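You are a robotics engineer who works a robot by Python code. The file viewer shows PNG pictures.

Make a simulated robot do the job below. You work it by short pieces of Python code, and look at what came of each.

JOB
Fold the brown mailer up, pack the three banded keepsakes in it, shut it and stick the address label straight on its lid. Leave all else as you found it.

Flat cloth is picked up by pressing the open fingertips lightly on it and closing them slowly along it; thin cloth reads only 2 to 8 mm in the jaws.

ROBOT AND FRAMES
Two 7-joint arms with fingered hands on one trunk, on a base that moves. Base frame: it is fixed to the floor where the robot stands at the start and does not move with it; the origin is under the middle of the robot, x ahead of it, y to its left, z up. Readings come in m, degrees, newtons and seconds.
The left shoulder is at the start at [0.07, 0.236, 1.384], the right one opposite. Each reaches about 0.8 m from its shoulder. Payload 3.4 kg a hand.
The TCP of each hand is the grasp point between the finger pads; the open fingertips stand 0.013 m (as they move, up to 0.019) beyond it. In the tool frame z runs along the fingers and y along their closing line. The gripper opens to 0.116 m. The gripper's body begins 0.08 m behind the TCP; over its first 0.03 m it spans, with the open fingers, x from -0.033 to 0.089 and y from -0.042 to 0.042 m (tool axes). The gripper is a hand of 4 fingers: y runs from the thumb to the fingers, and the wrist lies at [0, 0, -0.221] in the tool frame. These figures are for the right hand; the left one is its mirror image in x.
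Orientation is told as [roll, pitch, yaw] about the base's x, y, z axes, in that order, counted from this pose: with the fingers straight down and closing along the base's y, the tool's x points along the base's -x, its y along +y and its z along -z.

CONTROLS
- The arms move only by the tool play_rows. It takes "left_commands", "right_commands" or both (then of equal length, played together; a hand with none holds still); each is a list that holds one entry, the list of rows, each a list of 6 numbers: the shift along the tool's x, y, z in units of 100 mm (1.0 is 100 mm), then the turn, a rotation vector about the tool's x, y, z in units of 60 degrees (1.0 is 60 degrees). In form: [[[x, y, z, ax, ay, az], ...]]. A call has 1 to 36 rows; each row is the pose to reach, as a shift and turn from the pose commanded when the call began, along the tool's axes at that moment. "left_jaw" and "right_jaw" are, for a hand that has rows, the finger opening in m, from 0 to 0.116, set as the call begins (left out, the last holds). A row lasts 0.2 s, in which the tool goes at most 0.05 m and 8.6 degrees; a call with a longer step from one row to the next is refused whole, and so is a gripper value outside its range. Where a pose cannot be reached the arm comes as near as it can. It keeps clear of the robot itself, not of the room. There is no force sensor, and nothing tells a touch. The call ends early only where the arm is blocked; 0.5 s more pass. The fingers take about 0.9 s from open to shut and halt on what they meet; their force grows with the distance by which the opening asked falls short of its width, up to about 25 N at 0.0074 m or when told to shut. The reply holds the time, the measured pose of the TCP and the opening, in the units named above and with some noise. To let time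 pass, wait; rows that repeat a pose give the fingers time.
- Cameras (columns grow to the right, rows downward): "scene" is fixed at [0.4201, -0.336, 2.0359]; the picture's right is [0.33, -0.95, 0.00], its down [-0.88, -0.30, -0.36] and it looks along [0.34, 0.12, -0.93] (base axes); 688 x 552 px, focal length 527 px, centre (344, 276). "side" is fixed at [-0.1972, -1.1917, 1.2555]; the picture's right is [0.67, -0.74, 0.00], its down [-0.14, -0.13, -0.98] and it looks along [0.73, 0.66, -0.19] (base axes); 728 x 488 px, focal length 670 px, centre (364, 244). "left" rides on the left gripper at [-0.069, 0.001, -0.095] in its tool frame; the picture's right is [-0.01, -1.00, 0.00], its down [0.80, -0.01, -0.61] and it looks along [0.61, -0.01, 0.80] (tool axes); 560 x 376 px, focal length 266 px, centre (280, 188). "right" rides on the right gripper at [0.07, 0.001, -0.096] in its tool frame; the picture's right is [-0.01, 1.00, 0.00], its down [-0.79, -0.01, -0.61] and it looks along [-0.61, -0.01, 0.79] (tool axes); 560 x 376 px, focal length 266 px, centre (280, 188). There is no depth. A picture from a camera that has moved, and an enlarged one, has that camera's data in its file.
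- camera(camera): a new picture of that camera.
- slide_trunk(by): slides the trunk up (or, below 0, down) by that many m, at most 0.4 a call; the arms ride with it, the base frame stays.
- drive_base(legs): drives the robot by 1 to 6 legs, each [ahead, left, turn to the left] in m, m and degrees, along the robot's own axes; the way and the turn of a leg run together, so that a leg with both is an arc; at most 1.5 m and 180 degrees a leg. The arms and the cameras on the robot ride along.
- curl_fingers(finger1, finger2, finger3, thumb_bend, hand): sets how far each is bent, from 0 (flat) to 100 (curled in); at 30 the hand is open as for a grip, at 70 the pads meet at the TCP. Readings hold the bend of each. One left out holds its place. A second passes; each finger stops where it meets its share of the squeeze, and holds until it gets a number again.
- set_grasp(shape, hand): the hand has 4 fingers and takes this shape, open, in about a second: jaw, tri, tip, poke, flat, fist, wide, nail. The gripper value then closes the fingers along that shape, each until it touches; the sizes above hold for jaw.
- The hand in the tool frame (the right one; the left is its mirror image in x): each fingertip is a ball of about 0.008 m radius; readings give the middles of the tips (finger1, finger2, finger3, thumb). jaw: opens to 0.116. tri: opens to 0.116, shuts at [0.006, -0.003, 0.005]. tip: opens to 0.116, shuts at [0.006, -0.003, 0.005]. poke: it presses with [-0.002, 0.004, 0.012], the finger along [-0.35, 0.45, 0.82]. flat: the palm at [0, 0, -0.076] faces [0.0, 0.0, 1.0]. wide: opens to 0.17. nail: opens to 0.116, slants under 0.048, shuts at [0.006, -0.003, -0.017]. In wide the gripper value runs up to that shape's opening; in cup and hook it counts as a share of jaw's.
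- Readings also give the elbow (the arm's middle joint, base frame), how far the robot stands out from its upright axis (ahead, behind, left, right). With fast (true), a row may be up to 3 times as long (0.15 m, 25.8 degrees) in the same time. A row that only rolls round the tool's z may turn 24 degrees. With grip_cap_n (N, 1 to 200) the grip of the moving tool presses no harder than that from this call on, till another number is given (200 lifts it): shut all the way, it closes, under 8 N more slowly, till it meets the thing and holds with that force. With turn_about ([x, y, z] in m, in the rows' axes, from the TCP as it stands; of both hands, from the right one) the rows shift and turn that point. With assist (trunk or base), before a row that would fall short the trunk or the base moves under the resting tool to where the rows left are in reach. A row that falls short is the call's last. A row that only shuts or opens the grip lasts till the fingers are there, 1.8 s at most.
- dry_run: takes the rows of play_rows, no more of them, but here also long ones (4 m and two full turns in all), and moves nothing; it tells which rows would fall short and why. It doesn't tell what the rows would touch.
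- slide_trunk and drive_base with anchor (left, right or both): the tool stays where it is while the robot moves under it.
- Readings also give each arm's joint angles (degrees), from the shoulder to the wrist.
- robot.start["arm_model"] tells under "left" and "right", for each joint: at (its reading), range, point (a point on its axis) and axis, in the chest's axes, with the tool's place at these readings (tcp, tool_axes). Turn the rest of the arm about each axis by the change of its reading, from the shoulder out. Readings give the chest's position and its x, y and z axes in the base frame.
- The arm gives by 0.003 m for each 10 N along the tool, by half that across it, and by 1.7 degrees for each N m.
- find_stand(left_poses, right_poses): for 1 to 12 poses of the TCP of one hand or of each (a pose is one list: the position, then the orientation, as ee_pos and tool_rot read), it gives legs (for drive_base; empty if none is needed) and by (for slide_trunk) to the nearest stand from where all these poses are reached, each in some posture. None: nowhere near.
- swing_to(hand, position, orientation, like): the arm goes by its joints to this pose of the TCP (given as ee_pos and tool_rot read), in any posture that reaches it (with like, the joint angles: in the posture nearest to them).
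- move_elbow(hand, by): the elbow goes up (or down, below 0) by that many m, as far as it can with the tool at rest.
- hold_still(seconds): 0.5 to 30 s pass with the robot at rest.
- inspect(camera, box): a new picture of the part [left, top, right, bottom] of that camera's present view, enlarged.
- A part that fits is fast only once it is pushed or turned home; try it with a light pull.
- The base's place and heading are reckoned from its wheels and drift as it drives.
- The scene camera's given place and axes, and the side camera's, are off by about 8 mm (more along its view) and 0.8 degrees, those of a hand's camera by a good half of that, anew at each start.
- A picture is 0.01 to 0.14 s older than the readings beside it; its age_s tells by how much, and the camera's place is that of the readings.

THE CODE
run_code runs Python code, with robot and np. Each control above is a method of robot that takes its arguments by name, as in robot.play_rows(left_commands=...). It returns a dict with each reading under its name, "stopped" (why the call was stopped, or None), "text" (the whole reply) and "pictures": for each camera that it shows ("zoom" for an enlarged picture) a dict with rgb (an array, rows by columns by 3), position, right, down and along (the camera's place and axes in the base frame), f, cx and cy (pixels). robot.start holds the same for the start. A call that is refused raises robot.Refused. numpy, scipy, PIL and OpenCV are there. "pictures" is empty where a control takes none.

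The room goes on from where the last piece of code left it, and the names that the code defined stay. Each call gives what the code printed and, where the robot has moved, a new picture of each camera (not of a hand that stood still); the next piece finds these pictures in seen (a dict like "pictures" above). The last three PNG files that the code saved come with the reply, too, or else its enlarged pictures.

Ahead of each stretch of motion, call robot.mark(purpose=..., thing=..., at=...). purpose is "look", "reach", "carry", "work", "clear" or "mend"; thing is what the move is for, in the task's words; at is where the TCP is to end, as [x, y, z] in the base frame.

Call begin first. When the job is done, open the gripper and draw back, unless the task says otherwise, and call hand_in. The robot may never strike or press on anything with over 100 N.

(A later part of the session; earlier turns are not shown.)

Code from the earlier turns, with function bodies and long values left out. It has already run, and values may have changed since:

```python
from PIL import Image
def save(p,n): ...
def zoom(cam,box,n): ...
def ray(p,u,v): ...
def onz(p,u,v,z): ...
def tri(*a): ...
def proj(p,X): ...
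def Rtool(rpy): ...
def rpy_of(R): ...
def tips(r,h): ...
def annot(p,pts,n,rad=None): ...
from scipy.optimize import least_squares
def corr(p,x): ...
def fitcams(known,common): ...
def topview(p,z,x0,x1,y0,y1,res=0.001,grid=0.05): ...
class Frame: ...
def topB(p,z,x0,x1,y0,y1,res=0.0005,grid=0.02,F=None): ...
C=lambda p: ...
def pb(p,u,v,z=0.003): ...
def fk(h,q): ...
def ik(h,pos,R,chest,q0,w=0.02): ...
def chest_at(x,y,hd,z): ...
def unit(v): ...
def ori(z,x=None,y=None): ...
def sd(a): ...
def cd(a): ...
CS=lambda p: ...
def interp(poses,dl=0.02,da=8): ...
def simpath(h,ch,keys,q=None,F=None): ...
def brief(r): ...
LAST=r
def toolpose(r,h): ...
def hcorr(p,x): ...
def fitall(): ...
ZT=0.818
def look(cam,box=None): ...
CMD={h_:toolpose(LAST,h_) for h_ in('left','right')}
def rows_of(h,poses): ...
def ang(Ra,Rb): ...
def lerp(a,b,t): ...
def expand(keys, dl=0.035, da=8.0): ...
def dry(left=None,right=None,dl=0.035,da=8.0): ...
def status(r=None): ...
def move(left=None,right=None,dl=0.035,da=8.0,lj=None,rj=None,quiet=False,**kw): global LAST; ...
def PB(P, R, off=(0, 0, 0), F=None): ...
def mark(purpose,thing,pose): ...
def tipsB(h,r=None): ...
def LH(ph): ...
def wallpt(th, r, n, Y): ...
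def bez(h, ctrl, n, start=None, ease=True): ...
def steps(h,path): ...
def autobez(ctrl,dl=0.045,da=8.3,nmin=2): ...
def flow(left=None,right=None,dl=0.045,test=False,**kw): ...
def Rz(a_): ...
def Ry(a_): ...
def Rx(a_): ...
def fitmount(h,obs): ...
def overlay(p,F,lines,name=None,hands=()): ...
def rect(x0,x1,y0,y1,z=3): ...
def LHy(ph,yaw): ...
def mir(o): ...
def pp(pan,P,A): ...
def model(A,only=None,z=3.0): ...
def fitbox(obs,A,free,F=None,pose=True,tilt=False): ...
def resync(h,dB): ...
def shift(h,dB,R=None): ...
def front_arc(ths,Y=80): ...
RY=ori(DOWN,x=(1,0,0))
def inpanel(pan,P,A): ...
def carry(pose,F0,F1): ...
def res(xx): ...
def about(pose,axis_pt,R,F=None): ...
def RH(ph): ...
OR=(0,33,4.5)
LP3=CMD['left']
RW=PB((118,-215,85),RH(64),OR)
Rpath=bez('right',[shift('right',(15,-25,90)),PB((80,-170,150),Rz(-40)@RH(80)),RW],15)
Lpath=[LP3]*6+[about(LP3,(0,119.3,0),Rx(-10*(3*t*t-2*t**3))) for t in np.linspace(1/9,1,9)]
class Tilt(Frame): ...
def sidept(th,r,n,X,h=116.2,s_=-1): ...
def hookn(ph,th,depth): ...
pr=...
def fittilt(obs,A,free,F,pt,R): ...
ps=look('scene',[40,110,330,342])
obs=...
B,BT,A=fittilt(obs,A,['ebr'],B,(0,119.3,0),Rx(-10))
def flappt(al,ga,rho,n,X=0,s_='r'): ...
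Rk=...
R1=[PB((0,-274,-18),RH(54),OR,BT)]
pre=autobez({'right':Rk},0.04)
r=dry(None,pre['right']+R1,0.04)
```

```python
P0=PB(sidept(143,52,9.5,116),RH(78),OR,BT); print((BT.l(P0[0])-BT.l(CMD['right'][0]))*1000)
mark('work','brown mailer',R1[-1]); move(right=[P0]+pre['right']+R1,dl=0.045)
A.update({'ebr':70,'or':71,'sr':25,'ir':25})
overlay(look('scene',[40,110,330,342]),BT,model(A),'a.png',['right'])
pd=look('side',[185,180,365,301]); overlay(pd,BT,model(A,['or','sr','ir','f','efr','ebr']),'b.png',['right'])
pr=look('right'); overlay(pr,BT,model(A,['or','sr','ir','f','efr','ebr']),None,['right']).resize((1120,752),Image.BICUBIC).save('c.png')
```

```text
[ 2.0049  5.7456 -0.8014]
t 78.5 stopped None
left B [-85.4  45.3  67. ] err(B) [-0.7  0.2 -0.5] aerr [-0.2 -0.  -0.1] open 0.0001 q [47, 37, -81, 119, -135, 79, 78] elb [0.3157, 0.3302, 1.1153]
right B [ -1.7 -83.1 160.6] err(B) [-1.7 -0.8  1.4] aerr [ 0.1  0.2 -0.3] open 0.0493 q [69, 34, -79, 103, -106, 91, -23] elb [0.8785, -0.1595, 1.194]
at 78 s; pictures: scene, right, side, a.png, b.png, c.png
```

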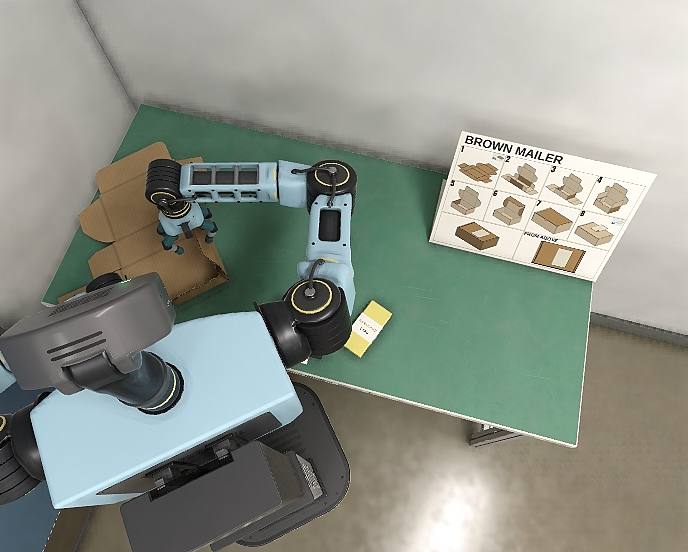

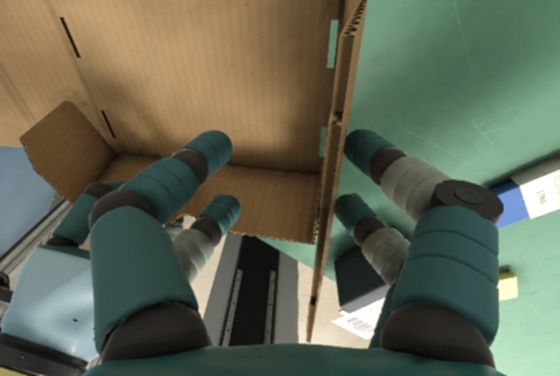

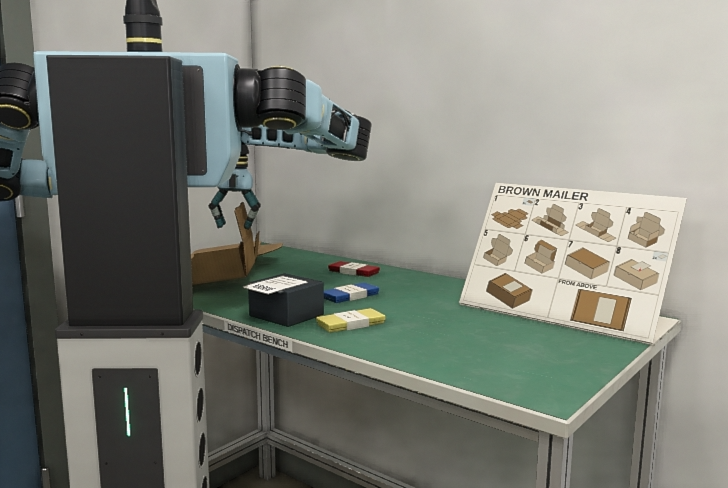

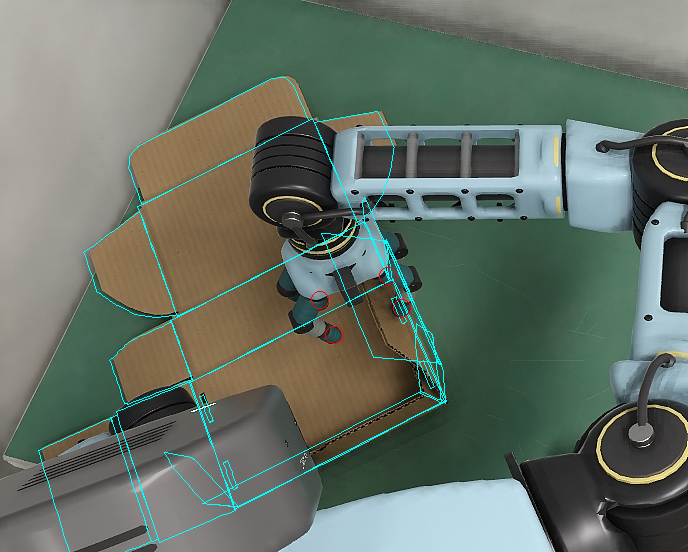

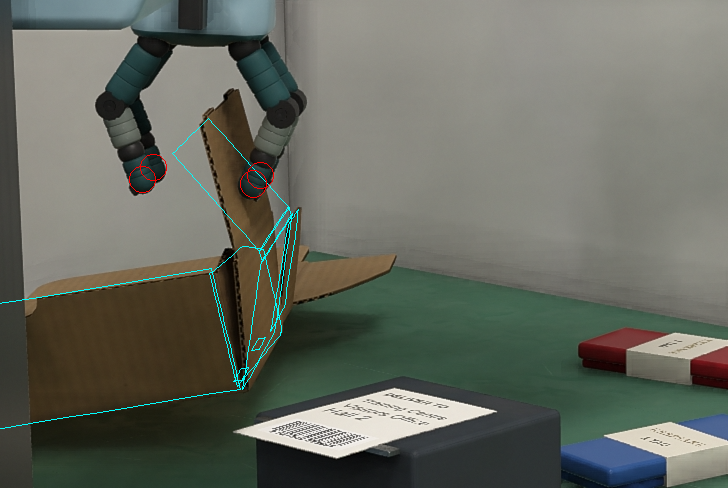

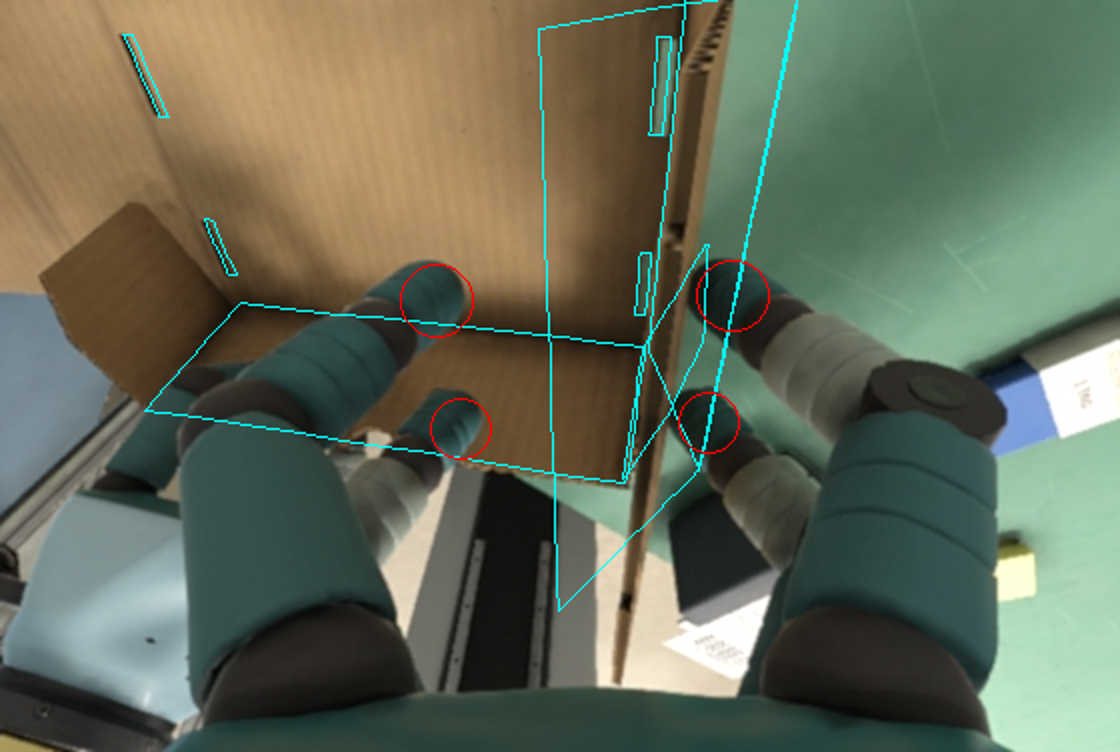

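```python
R1=[PB(flappt(al,4,rho,11),RH(ph),OR,BT) for al,rho,ph in[(72,32,76),(58,38,70),(45,48,64),(37,68,60),(36,95,60)]]
B4=Frame([0.775,0.150,ZT],45)
L0=CMD['left']; Lflat=about(L0,(0,119.3,0),Rx(10)); L4=carry(Lflat,B,B4); print(B4.l(L4[0]))
RW=PB((-45,-190,175),Rz(-55)@RY,F=B4)
R2=bez('right',[PB((0,-260,210),RH(70),OR,BT),RW],9,start=R1[-1])
L2=[]
for t in np.linspace(1/9,1,9):
    u_=3*t*t-2*t**3; v_=min(1,u_*1.3)
    G=Frame(B.o+(B4.o-B.o)*u_,B.yaw+(B4.yaw-B.yaw)*u_); L2.append(carry(about(L0,(0,119.3,0),Rx(10*v_)),B,G))
Lp=[L0]*len(R1)+L2; Rp=R1+R2
r=dry(Lp,Rp,0.045,8.5)
if 'every row' in r['text']:
    mark('carry','brown mailer',L4); move(Lp,Rp,0.045,8.5); B=B4; status()
    A={'f':79,'efl':70,'efr':80,'ebr':70,'or':42,'sr':2,'ir':2}
    ps=look('scene',[60,130,330,346]); overlay(ps,B,model(A),'a.png',['right'])
    pd=look('side',[185,200,365,321]); overlay(pd,B,model(A,['or','sr','ir','f','efr','ebr','dr','lid']),'b.png',['right'])
    pr=look('right'); overlay(pr,B,model(A),None,['right']).resize((1120,752),Image.BICUBIC).save('c.png')
```

```text
[-0.0847  0.0345  0.0536]
18 rows: every row is in reach
left fingertips at the last pose, as now bent (base frame): [[0.672, 0.123, 0.867], [0.698, 0.096, 0.869], [0.708, 0.104, 0.87], [0.681, 0.131, 0.869]]
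right fingertips at the last pose, as now bent (base frame): [[0.889, -0.053, 0.988], [0.852, -0.046, 0.988], [0.864, 0.019, 0.988], [0.901, 0.012, 0.989]]
t 83.2 stopped None
left B [-85.8 -33.4  54.3] err(B) [0.6 0.6 0.7] aerr [-0.4  0.2  0. ] open 0.0001 q [50, 13, -86, 101, -138, 91, 83] elb [0.4191, 0.2755, 1.0985]
right B [ -48.7 -258.1  175. ] err(B) [-1.9  0.4  0. ] aerr [ 0.1  0.1 -0.3] open 0.0502 q [64, 69, -73, 122, -101, 89, 17] elb [0.8789, -0.3225, 1.2255]
t 83.2 stopped None
left B [-84.1  35.1  54.3] err(B) [0.6 0.6 0.7] aerr [-0.4  0.2  0. ] open 0.0001 q [50, 13, -86, 101, -138, 91, 83] elb [0.4191, 0.2755, 1.0985]
right B [ -46.9 -189.6  175. ] err(B) [-1.9  0.4  0. ] aerr [ 0.1  0.1 -0.3] open 0.0502 q [64, 69, -73, 122, -101, 89, 17] elb [0.8789, -0.3225, 1.2255]
at 83 s; pictures: scene, right, left, side, a.png, b.png, c.png
```

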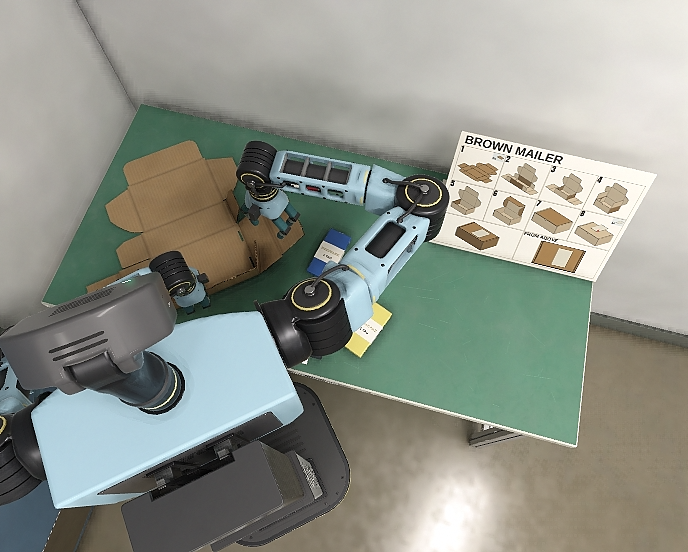

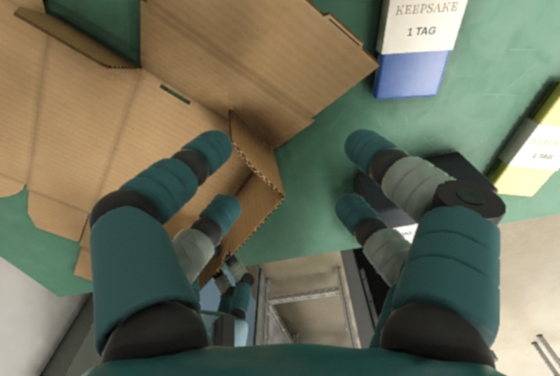

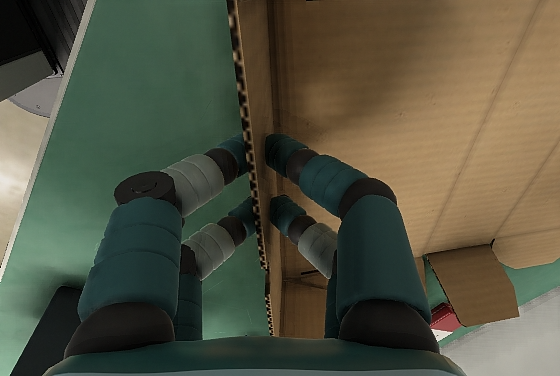

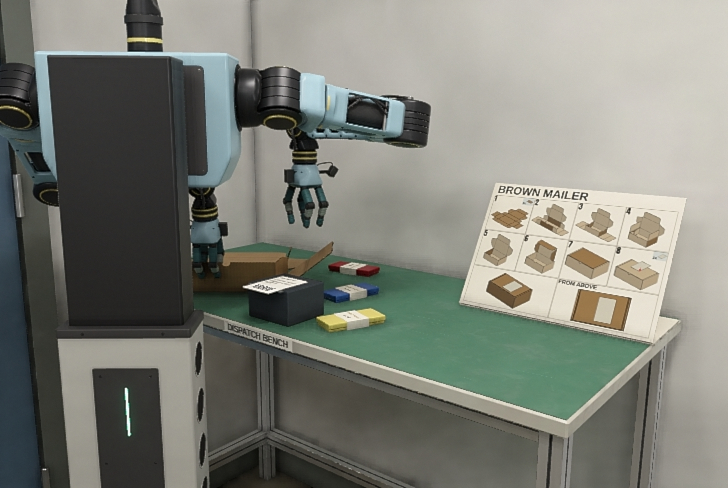

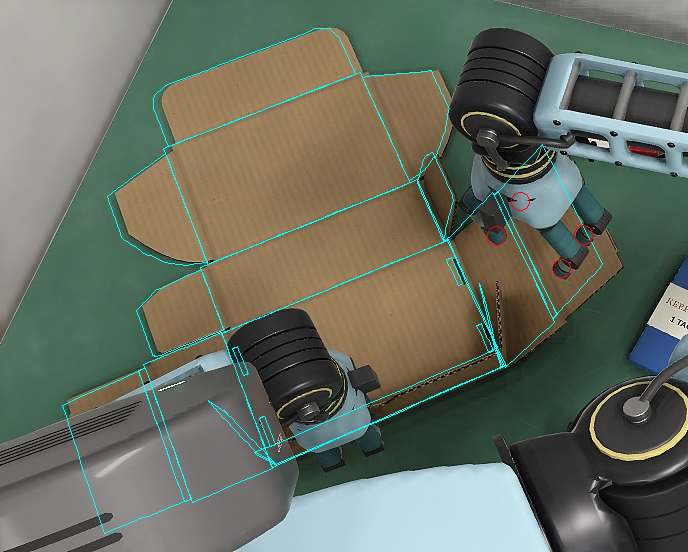

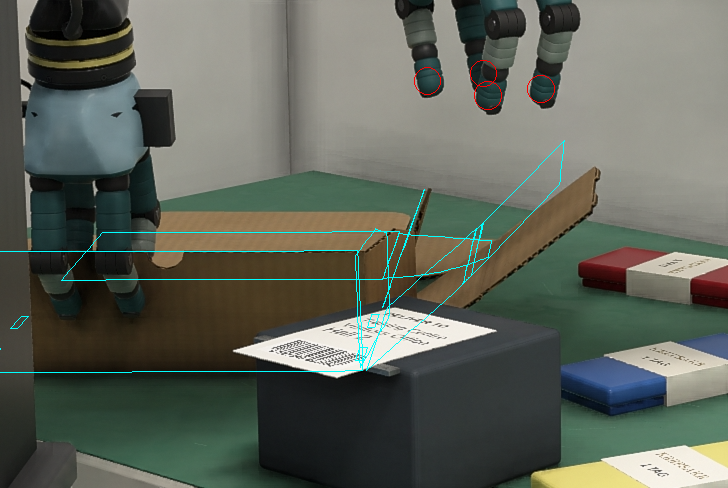

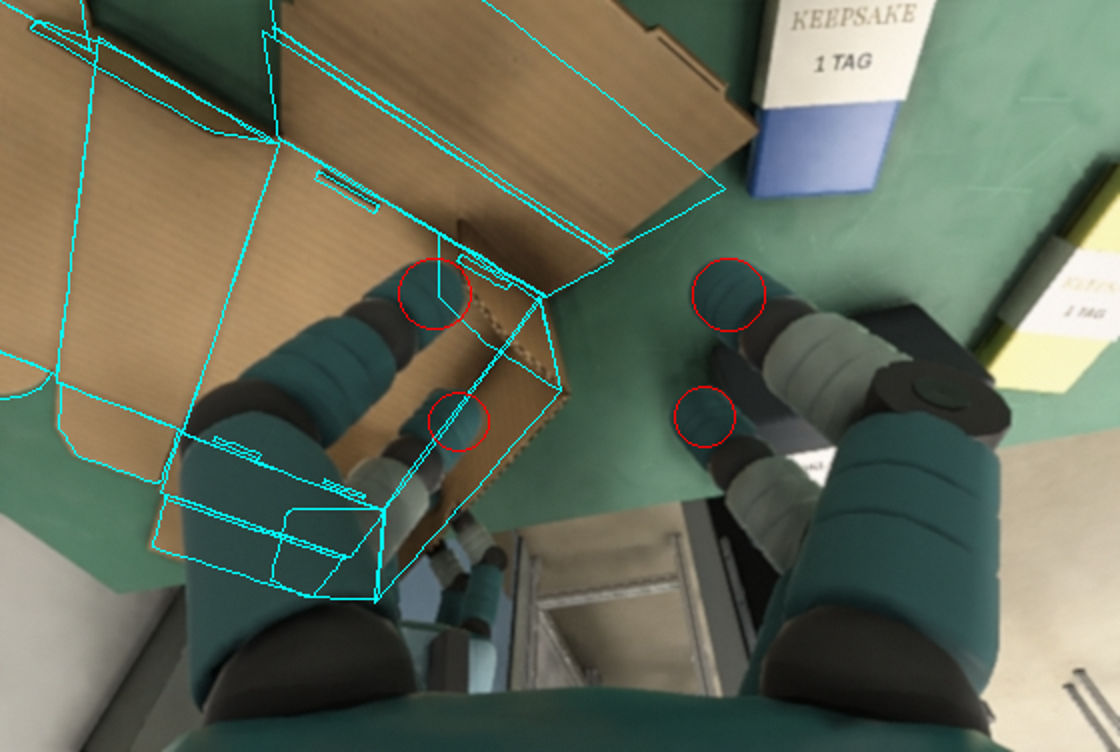

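```python
obs=[(ps,'dr',(272.8,-177.3),(440,70)),(ps,'dl',(272.8,177.3),(114,195)),(ps,'dl',(220.8,177.3),(128,236)),(ps,'lid',(303.5,-108.3),(368,72)),(ps,'lid',(303.5,108.3),(171,147)),(ps,'ebl',(136.5,187.5),(141,310)),(ps,'base',(40.2,-112.2),(458,272)),(ps,'il',(70.4,280.8),(67,403)),
(ps,'f',(-155,-116.2,1.5),(499,353)),(ps,'efr',(-136.5,-187.5,1.5),(498,282)),(ps,'ir',(-70.4,-280.8,1.5),(622,265)),(ps,'or',(-77.4,-198,1.5),(566,322)),
(pd,'ir',(-70.4,-280.8,1.5),(591,210)),(pd,'ir',(70.4,-280.8,1.5),(596,167)),(pd,'f',(-155,-116.2,1.5),(360,251)),(pd,'ebr',(136.5,-187.5,1.5),(429,188)),(pr,'ir',(-70.4,-280.8),(758/2,131/2)),(pr,'efr',(-136.5,-187.5,1.5),(459/2,222/2)),(pr,'f',(-155,-116.2,1.5),(567/2,396/2))]
G,A=fitbox(obs,A,['f','efr','ebr','or','ir']); B=G; print(B.o,B.yaw); print(tipsB('left'))
```

```text
pose shift [-1.6 -4.5 -0.4] {'f': np.float64(84.1), 'efr': np.float64(66.4), 'ebr': np.float64(73.3), 'or': np.float64(36.8), 'ir': np.float64(-1.8)} res [-2.5  0.8 -0.6 -0.3 -0.2 -0.3 -1.3 -0.2 -1.2 -0.6  1.  -1.7  2.3 -0.2  0.3 -0.4  0.3 -8.1  4.4 -3.4  1.   2.8 -0.2  1.5 -0.7  1.3 -1.5 -0.5  2.9 -1.5 -0.3
  0.9  1.4  0.8  3.7 13.7 -3.4 -5.3]
[0.7771 0.1457 0.818 ] 44.57723403095948
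[[-89.6  58.7  48.5]
 [-89.6  20.2  50.5]
 [-76.6  20.   51.7]
 [-77.2  57.5  50.7]]
at 83 s; pictures: none, as the robot has not moved
```

```python
def LHs(ph): return ori((0,-cd(ph),-sd(ph)),x=(-1,0,0))
LW=PB((118,215,88),LHs(64),OR)
RPin=PB(wallpt(80,49,0,-35),LH(81),(0,0,4.5))
Lh=[CMD['left'],shift('left',(-1,0,15))]
Lp=Lh+bez('left',[shift('left',(-8,5,130)),PB((30,160,150),Rz(45)@LHs(78)),LW],16,start=Lh[-1])
Rp=[CMD['right']]*2+bez('right',[PB((-70,-150,175),Rz(15)@LH(85)),PB((-92,-40,150),LH(81)),PB((-94,-35,110),LH(81)),RPin],16)
print(steps('left',Lp),steps('right',Rp))
for (pl_,Rl_),(pr_,Rr_) in zip(Lp,Rp): print(round(np.linalg.norm(pl_-pr_),3),round(np.linalg.norm(pl_-0.2*Rl_[:,2]-pr_+0.2*Rr_[:,2]),3),(B.l(pl_)*1000).round(0),(B.l(pr_)*1000).round(0))
r=dry(Lp,Rp,0.05,8.55)
```

```text
(np.float64(0.0248), np.float64(8.6)) (np.float64(0.0192), np.float64(4.3))
0.258 0.267 [-83.  38.  54.] [ -42. -186.  175.]
0.252 0.261 [-84.  38.  69.] [ -42. -186.  175.]
0.24 0.25 [-85.  40.  82.] [ -47. -179.  175.]
0.228 0.237 [-83.  42.  97.] [ -52. -169.  174.]
0.214 0.224 [-80.  47. 111.] [ -58. -157.  172.]
0.202 0.212 [-73.  55. 123.] [ -64. -142.  169.]
0.192 0.204 [-64.  64. 133.] [ -69. -125.  164.]
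0.186 0.2 [-51.  76. 141.] [ -75. -107.  158.]
0.185 0.203 [-36.  90. 145.] [-80. -90. 151.]
0.191 0.213 [-19. 104. 147.] [-83. -75. 142.]
0.202 0.23 [  0. 119. 146.] [-86. -62. 132.]
0.216 0.251 [ 20. 134. 143.] [-88. -52. 121.]
0.233 0.276 [ 40. 148. 138.] [-89. -44. 109.]
0.251 0.303 [ 59. 160. 132.] [-90. -40.  97.]
0.268 0.329 [ 77. 170. 125.] [-89. -37.  85.]
0.283 0.352 [ 93. 178. 118.] [-88. -36.  74.]
0.296 0.373 [107. 183. 112.] [-87. -35.  63.]
0.306 0.39 [118. 187. 107.] [-86. -35.  54.]
20 rows: every row is in reach
left fingertips at the last pose, as now bent (base frame): [[0.739, 0.379, 0.918], [0.712, 0.352, 0.919], [0.721, 0.343, 0.924], [0.746, 0.37, 0.923]]
right fingertips at the last pose, as now bent (base frame): [[0.73, 0.025, 0.863], [0.704, 0.052, 0.863], [0.75, 0.097, 0.872], [0.777, 0.07, 0.873]]
at 83 s; pictures: scene, side
```

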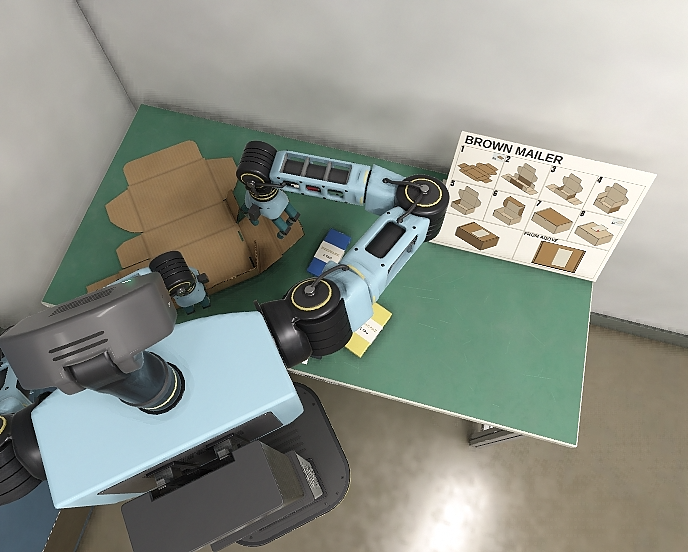

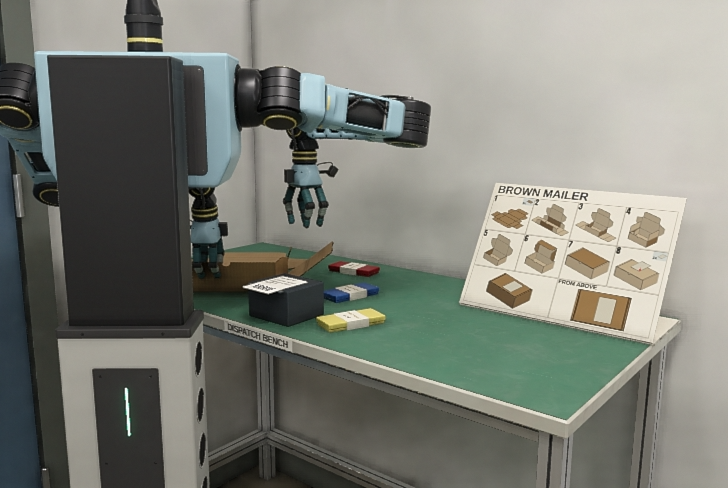

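```python
mark('reach','brown mailer',RPin); move(Lp,Rp,0.05,8.58,lj=0.05,rj=0.06)
ps=look('scene',[60,130,330,346]); overlay(ps,B,model(A),'a.png',['right','left'])
pr=look('right'); overlay(pr,B,model(A,['f','base','efl']),None,['right']).resize((1120,752),Image.BICUBIC).save('b.png')
pl=look('left'); overlay(pl,B,model(A),None,['left']).resize((1120,752),Image.BICUBIC).save('c.png')
```

```text
t 89.0 stopped None
left B [117.3 188.2 106.5] err(B) [-0.7  0.9 -0. ] aerr [-0.2  0.3  0.2] open 0.0491 q [61, 31, -70, 67, -91, 71, -62] elb [0.3674, 0.3445, 1.1677]
right B [-85.6 -34.1  54.1] err(B) [-0.1  0.9 -0.1] aerr [-0.2  0.1 -0.1] open 0.0592 q [50, 43, -86, 121, -136, 84, 80] elb [0.8597, -0.2284, 1.1363]
at 89 s; pictures: scene, right, left, side, a.png, b.png, c.png
```

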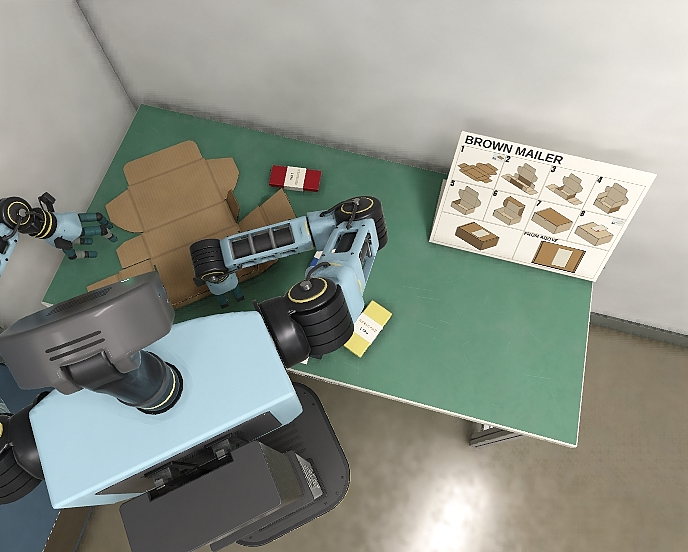

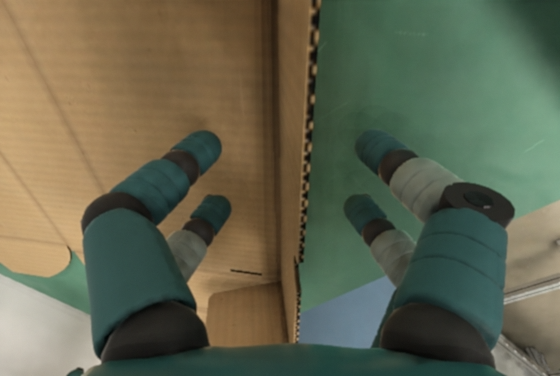

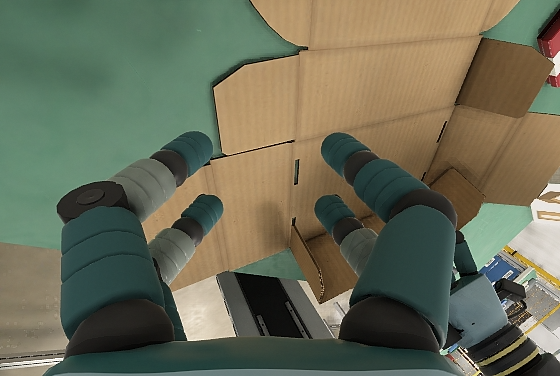

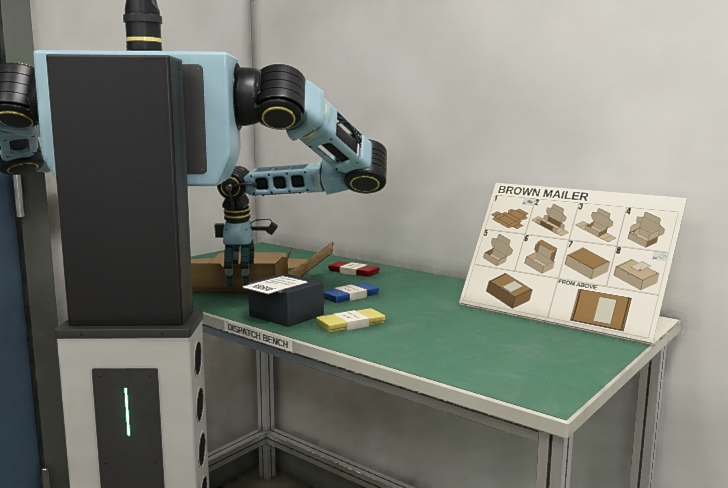

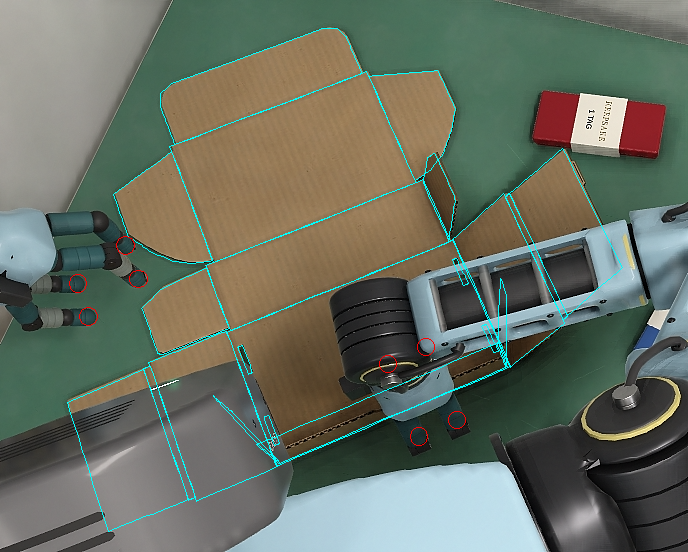

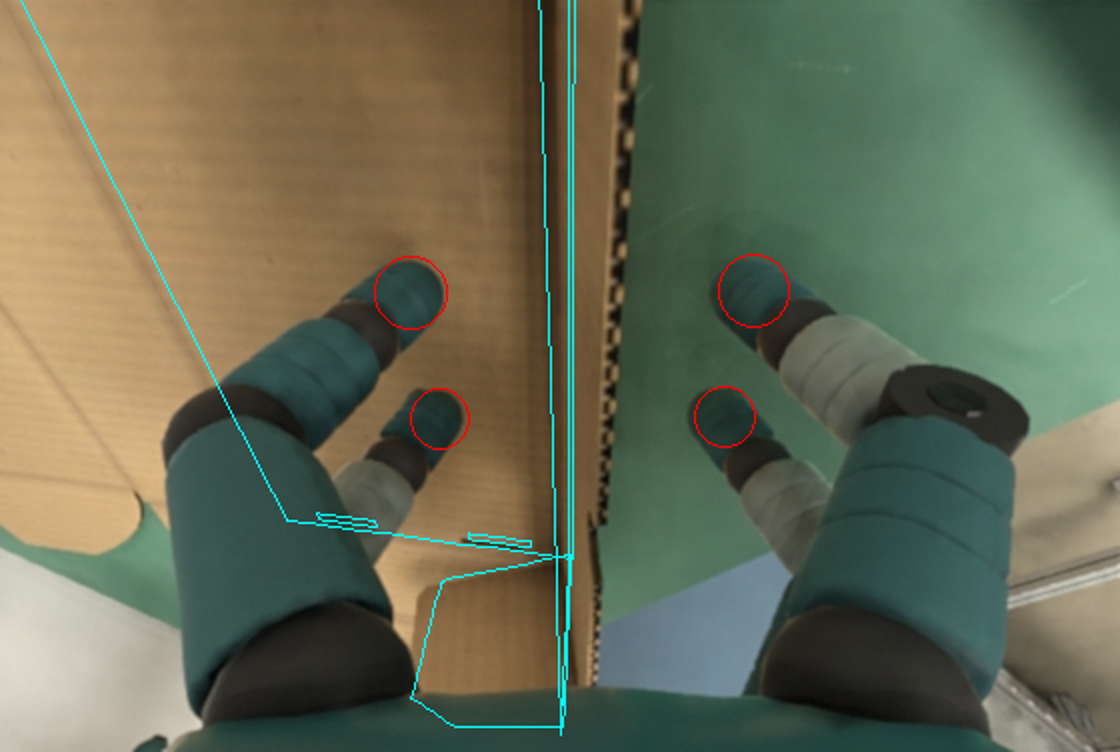

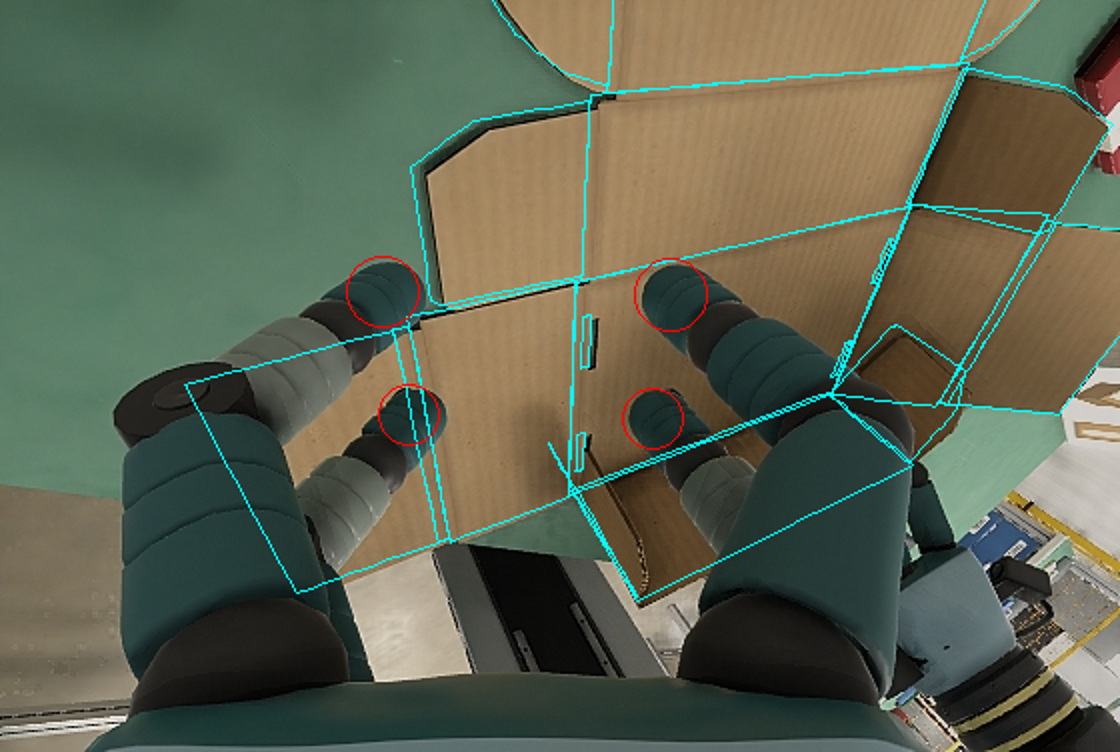

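```python
mark('reach','brown mailer',RPin); r=move(right=[RPin],rj=0.0,quiet=True); print(r['t'],r['right_opening'],r['right_bend'])
Rp=[about(RPin,(0,-119.3,0),Rx(10*(3*t*t-2*t**3))) for t in np.linspace(1/5,1,5)]
mark('work','brown mailer',Rp[-1]); move(right=Rp)
BT=Tilt(B,(0,-119.3,0),Rx(10)); A['f']=79
ps=look('scene',[60,130,330,346]); overlay(ps,BT,model(A),'a.png',['left'])
pl=look('left'); overlay(pl,BT,model(A),None,['left']).resize((1120,752),Image.BICUBIC).save('c.png')
```

```text
92.0 0.003 [68.0, 69.0, 73.0, 73.0]
t 93.5 stopped None
left B [117.4 188.1 106.6] err(B) [-0.6  0.8  0.1] aerr [-0.2  0.3  0.2] open 0.0491 q [61, 31, -70, 67, -91, 71, -62] elb [0.3674, 0.3445, 1.1677]
right B [-85.9 -46.2  67.2] err(B) [-0.4 -0.5 -0.8] aerr [-0.1 -0.   0. ] open 0.0032 q [48, 54, -82, 126, -132, 71, 76] elb [0.8665, -0.2768, 1.1545]
at 94 s; pictures: scene, right, side, a.png, c.png
```

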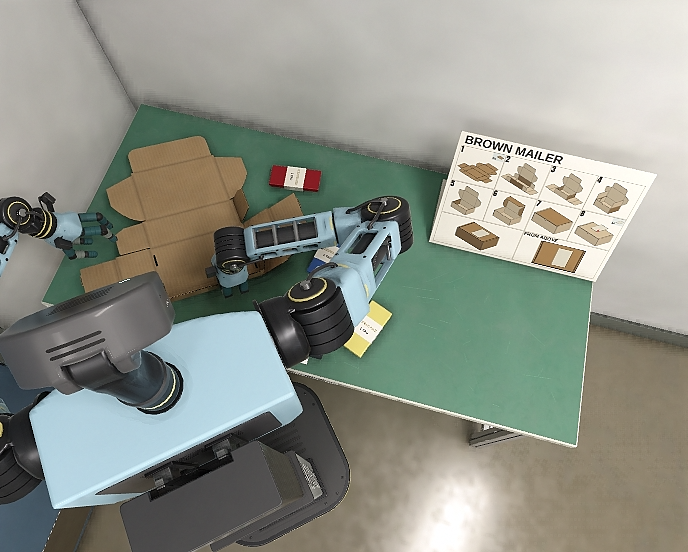

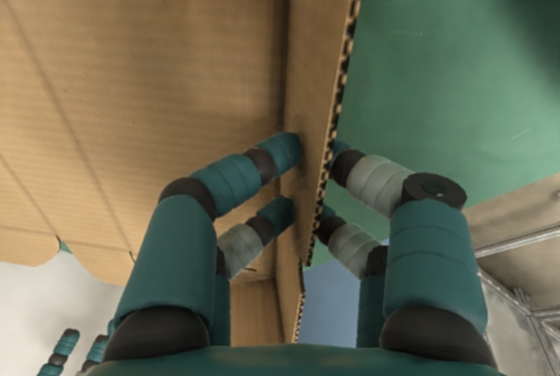

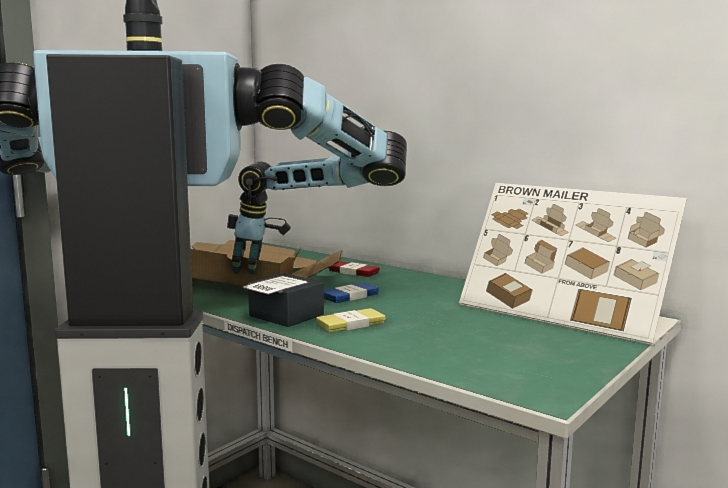

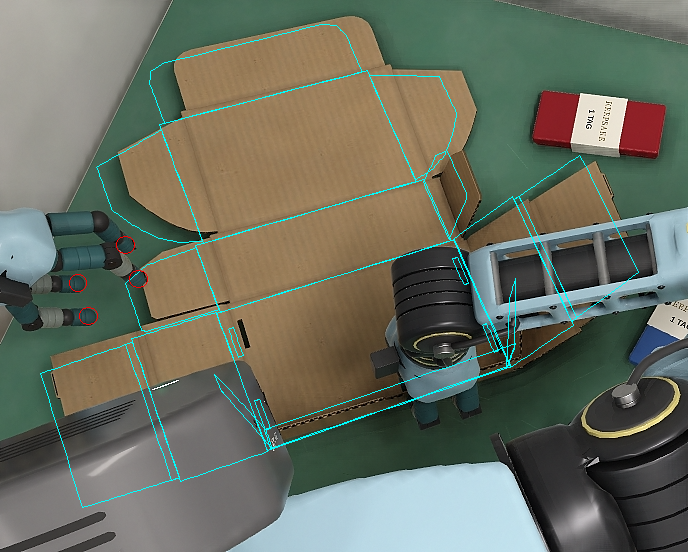

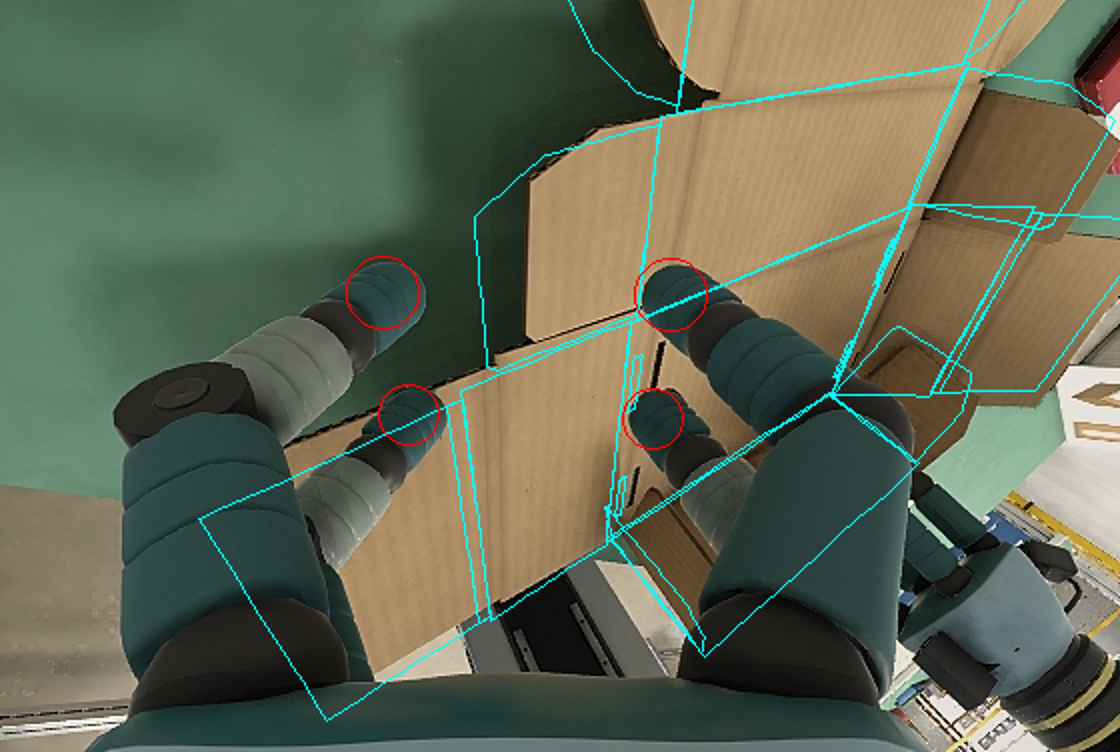

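```python
obs=[(ps,'dr',(272.8,-177.3),(461,71)),(ps,'dl',(272.8,177.3),(119,153)),(ps,'lid',(303.5,-108.3),(390,65)),(ps,'lid',(303.5,108.3),(181,112)),(ps,'base',(40.2,112.2),(244,334)),(ps,'il',(70.4,280.8),(51,356)),
(pl,'ebl',(136.5,187.5),(531/2,181/2)),(pl,'ebl',(83,187.5),(528/2,335/2)),(pl,'ol',(77.4,198),(496/2,355/2)),(pl,'b',(156,108.3),(720/2,96/2)),(pl,'base',(56.1,112.2),(662/2,343/2)),(pl,'base',(24.4,112.2),(655/2,388/2)),(pl,'base',(-24.4,112.2),(638/2,468/2)),(pl,'base',(56.1,-112.2),(903/2,252/2)),(pl,'b',(154.8,-116.2),(990/2,79/2))]
B,BT,A=fittilt(obs,A,['ebl','ol'],B,(0,-119.3,0),Rx(10)); print(B.o,B.yaw)
def earpath(F,s_,Hf,X=116,end=143):
    P=[PB(sidept(0,88,-5,X,s_=s_),Hf(54),OR,F),PB(sidept(0,84,19,X,s_=s_),Hf(54),OR,F),PB(sidept(0,64,19,X,s_=s_),Hf(54),OR,F)]
    for th in [8,20,34,48,62,76,90,104,118,130,138,end]:
        ph=float(np.interp(th,[10,60,100],[54,68,72])); r_=float(np.interp(th,[0,60],[63,52]))
        P.append(PB(sidept(th,r_,hookn(ph,th,71.3-r_),X,s_=s_),Hf(ph),OR,F))
    return P
L1=earpath(BT,1,LHs,end=145)
r=dry(L1,None,0.025)
if 'every row' in r['text']:
    mark('work','brown mailer',L1[-1]); move(left=L1,dl=0.025); A['ebl']=143
    ps=look('scene',[60,130,330,346]); overlay(ps,BT,model(A),'a.png',['left'])
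    pl=look('left'); overlay(pl,BT,model(A),None,['left']).resize((1120,752),Image.BICUBIC).save('c.png')
```

```text
shift [ -0.4 -10.   -2.8  -0.1] {'ebl': np.float64(1.5), 'ol': np.float64(-0.0)} res [ 1.9  4.7 -0.8 -0.2  1.2  1.9  1.2  0.7  2.6 -0.7  1.1  0.1 -0.1 -0.3 -0.5  1.1  0.5  1.   0.6 -2.3  0.4 -1.3 -1.7  3.6 -0.5 -1.  -0.7 -5.6 -5.  -2.9]
[0.7838 0.1383 0.818 ] 41.733892418876756
16 rows: every row is in reach
left fingertips at the last pose, as now bent (base frame): [[0.838, 0.279, 0.891], [0.81, 0.254, 0.891], [0.853, 0.205, 0.901], [0.88, 0.231, 0.9]]
t 98.1 stopped None
left B [115.7  37.3  83. ] err(B) [-0.3 -0.1  1.4] aerr [-0.3  0.1 -0.1] open 0.0491 q [70, -12, -82, 28, -103, 74, -54] elb [0.5296, 0.2189, 1.1891]
right B [-83.8 -41.   67.2] err(B) [-0.6 -1.  -0.8] aerr [ 0.  -0.  -0.2] open 0.0024 q [48, 54, -82, 126, -132, 71, 76] elb [0.8685, -0.2743, 1.1548]
at 98 s; pictures: scene, left, side, a.png, c.png
```

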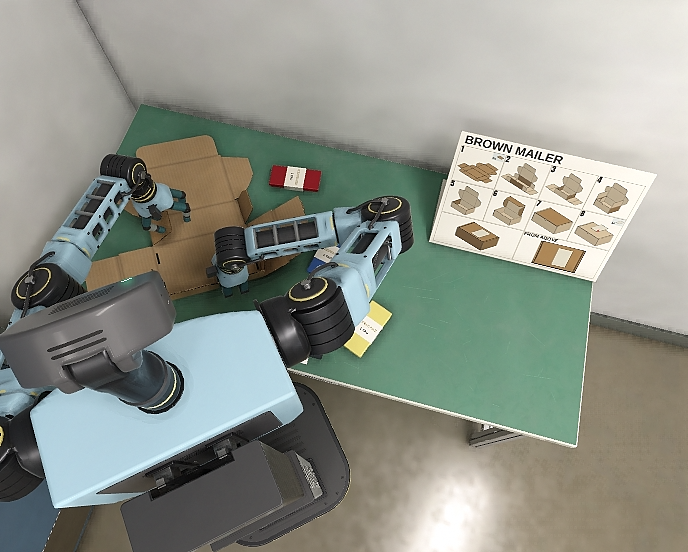

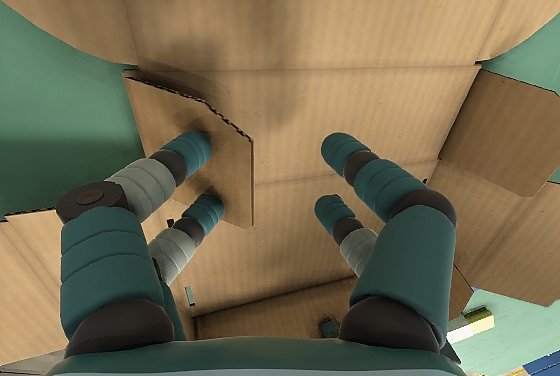

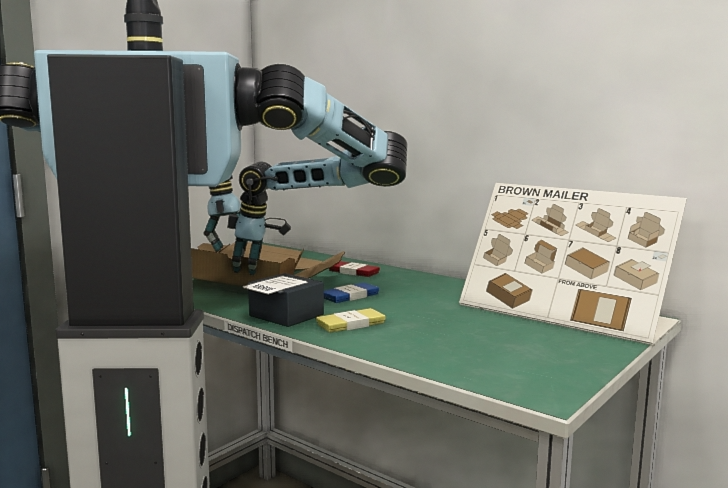

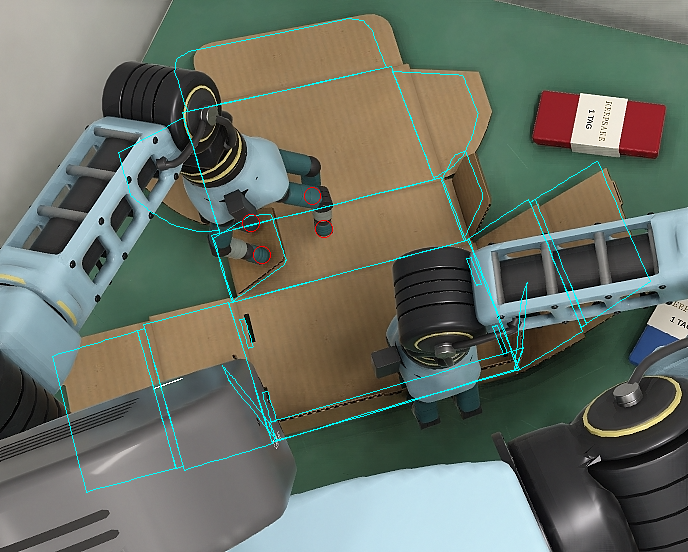

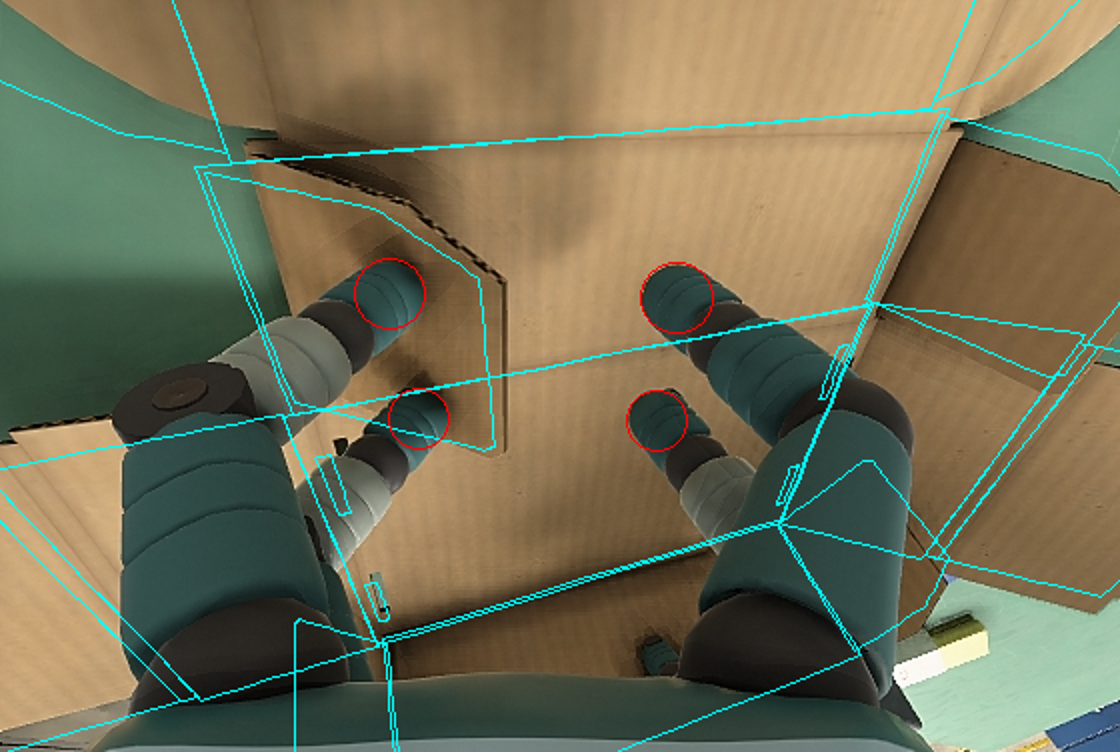

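```python
obs=[(ps,'dr',(272.8,-177.3),(481,72)),(ps,'lid',(303.5,-108.3),(409,66)),(ps,'base',(40.2,112.2),(251,329)),(ps,'il',(70.4,280.8),(60,342)),
(pl,'ebl',(136.5,187.5,1.5),(504/2,283/2)),(pl,'ebl',(83,187.5,1.5),(505/2,450/2)),(pl,'ol',(77.4,198),(10/2,432/2)),(pl,'b',(156,108.3),(276/2,134/2)),(pl,'b',(154.8,116.2,1.5),(245/2,141/2)),(pl,'base',(-24.4,112.2),(376/2,573/2)),(pl,'base',(-56.1,112.2),(387/2,613/2)),(pl,'b',(156,-108.3),(950/2,124/2)),(pl,'b',(77,-116.2),(879/2,314/2))]
B,BT,A=fittilt(obs,A,['ebl'],B,(0,-119.3,0),Rx(10)); print(B.o,B.yaw)
T=BT.l(tips(LAST,'left'))*1000; print(T,inpanel('ebl',T[:2],A))
P0=PB(sidept(143,50,9.5,113,s_=1),LHs(70),OR,BT); print((BT.l(P0[0])-BT.l(CMD['left'][0]))*1000)
Lk=[PB((116,125,95),LHs(72),OR,BT),PB((60,230,150),LHs(64),OR,BT),PB((0,305,90),LHs(57),OR,BT),PB((0,302,-18),LHs(56),OR,BT)]
L1=[PB((0,274,-18),LHs(56),OR,BT)]
for al,ga,rho in[(8,1,68),(18,2,66),(30,4,62),(42,5,56),(54,6,49),(66,7,44),(77,8,40),(87,8,38),(94,9,38)]:
    th=al+ga; ph=float(np.interp(th,[10,60,100],[56,68,76])); L1.append(PB(flappt(al,ga,rho,hookn(ph,th,76.3-rho),s_='l'),LHs(ph),OR,BT))
pre=autobez({'left':Lk},0.04)
print(max((p_-0.221*R_[:,2])[1] for p_,R_ in pre['left']+L1),[(p_-0.221*R_[:,2]).round(3) for p_,R_ in pre['left'][-3:]])
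r=dry([P0]+pre['left']+L1,None,0.045)
```

```text
shift [-0.4 -4.6 -2.7 -1. ] {'ebl': np.float64(137.1)} res [-0.7  4.7  0.4 -0.6  1.6 -0.6 -0.3  2.4  0.2 -0.7  0.3  0.9 -2.4  2.   0.7 -0.1 -0.3 -0.8  0.4 -1.4 -0.1 -2.5  2.6 -0.6  0.1  0.5]
[0.7866 0.1346 0.818 ] 39.06969104229641
[[130.9297  88.2191  41.2371]
 [ 93.3919  86.0781  41.9331]
 [ 95.8095  24.878   60.8477]
 [133.7559  27.02    61.0967]] [[130.9297 163.751   -8.5435]
 [ 93.3919 165.7928  -7.5952]]
[-1.3265 -5.6155  0.2472]
0.41789352331460117 [array([0.575, 0.406, 1.14 ]), array([0.562, 0.414, 1.111]), array([0.557, 0.418, 1.085])]
22 rows: every row is in reach
left fingertips at the last pose, as now bent (base frame): [[0.744, 0.217, 0.979], [0.715, 0.192, 0.979], [0.755, 0.142, 0.985], [0.784, 0.166, 0.985]]
at 98 s; pictures: scene, side
```

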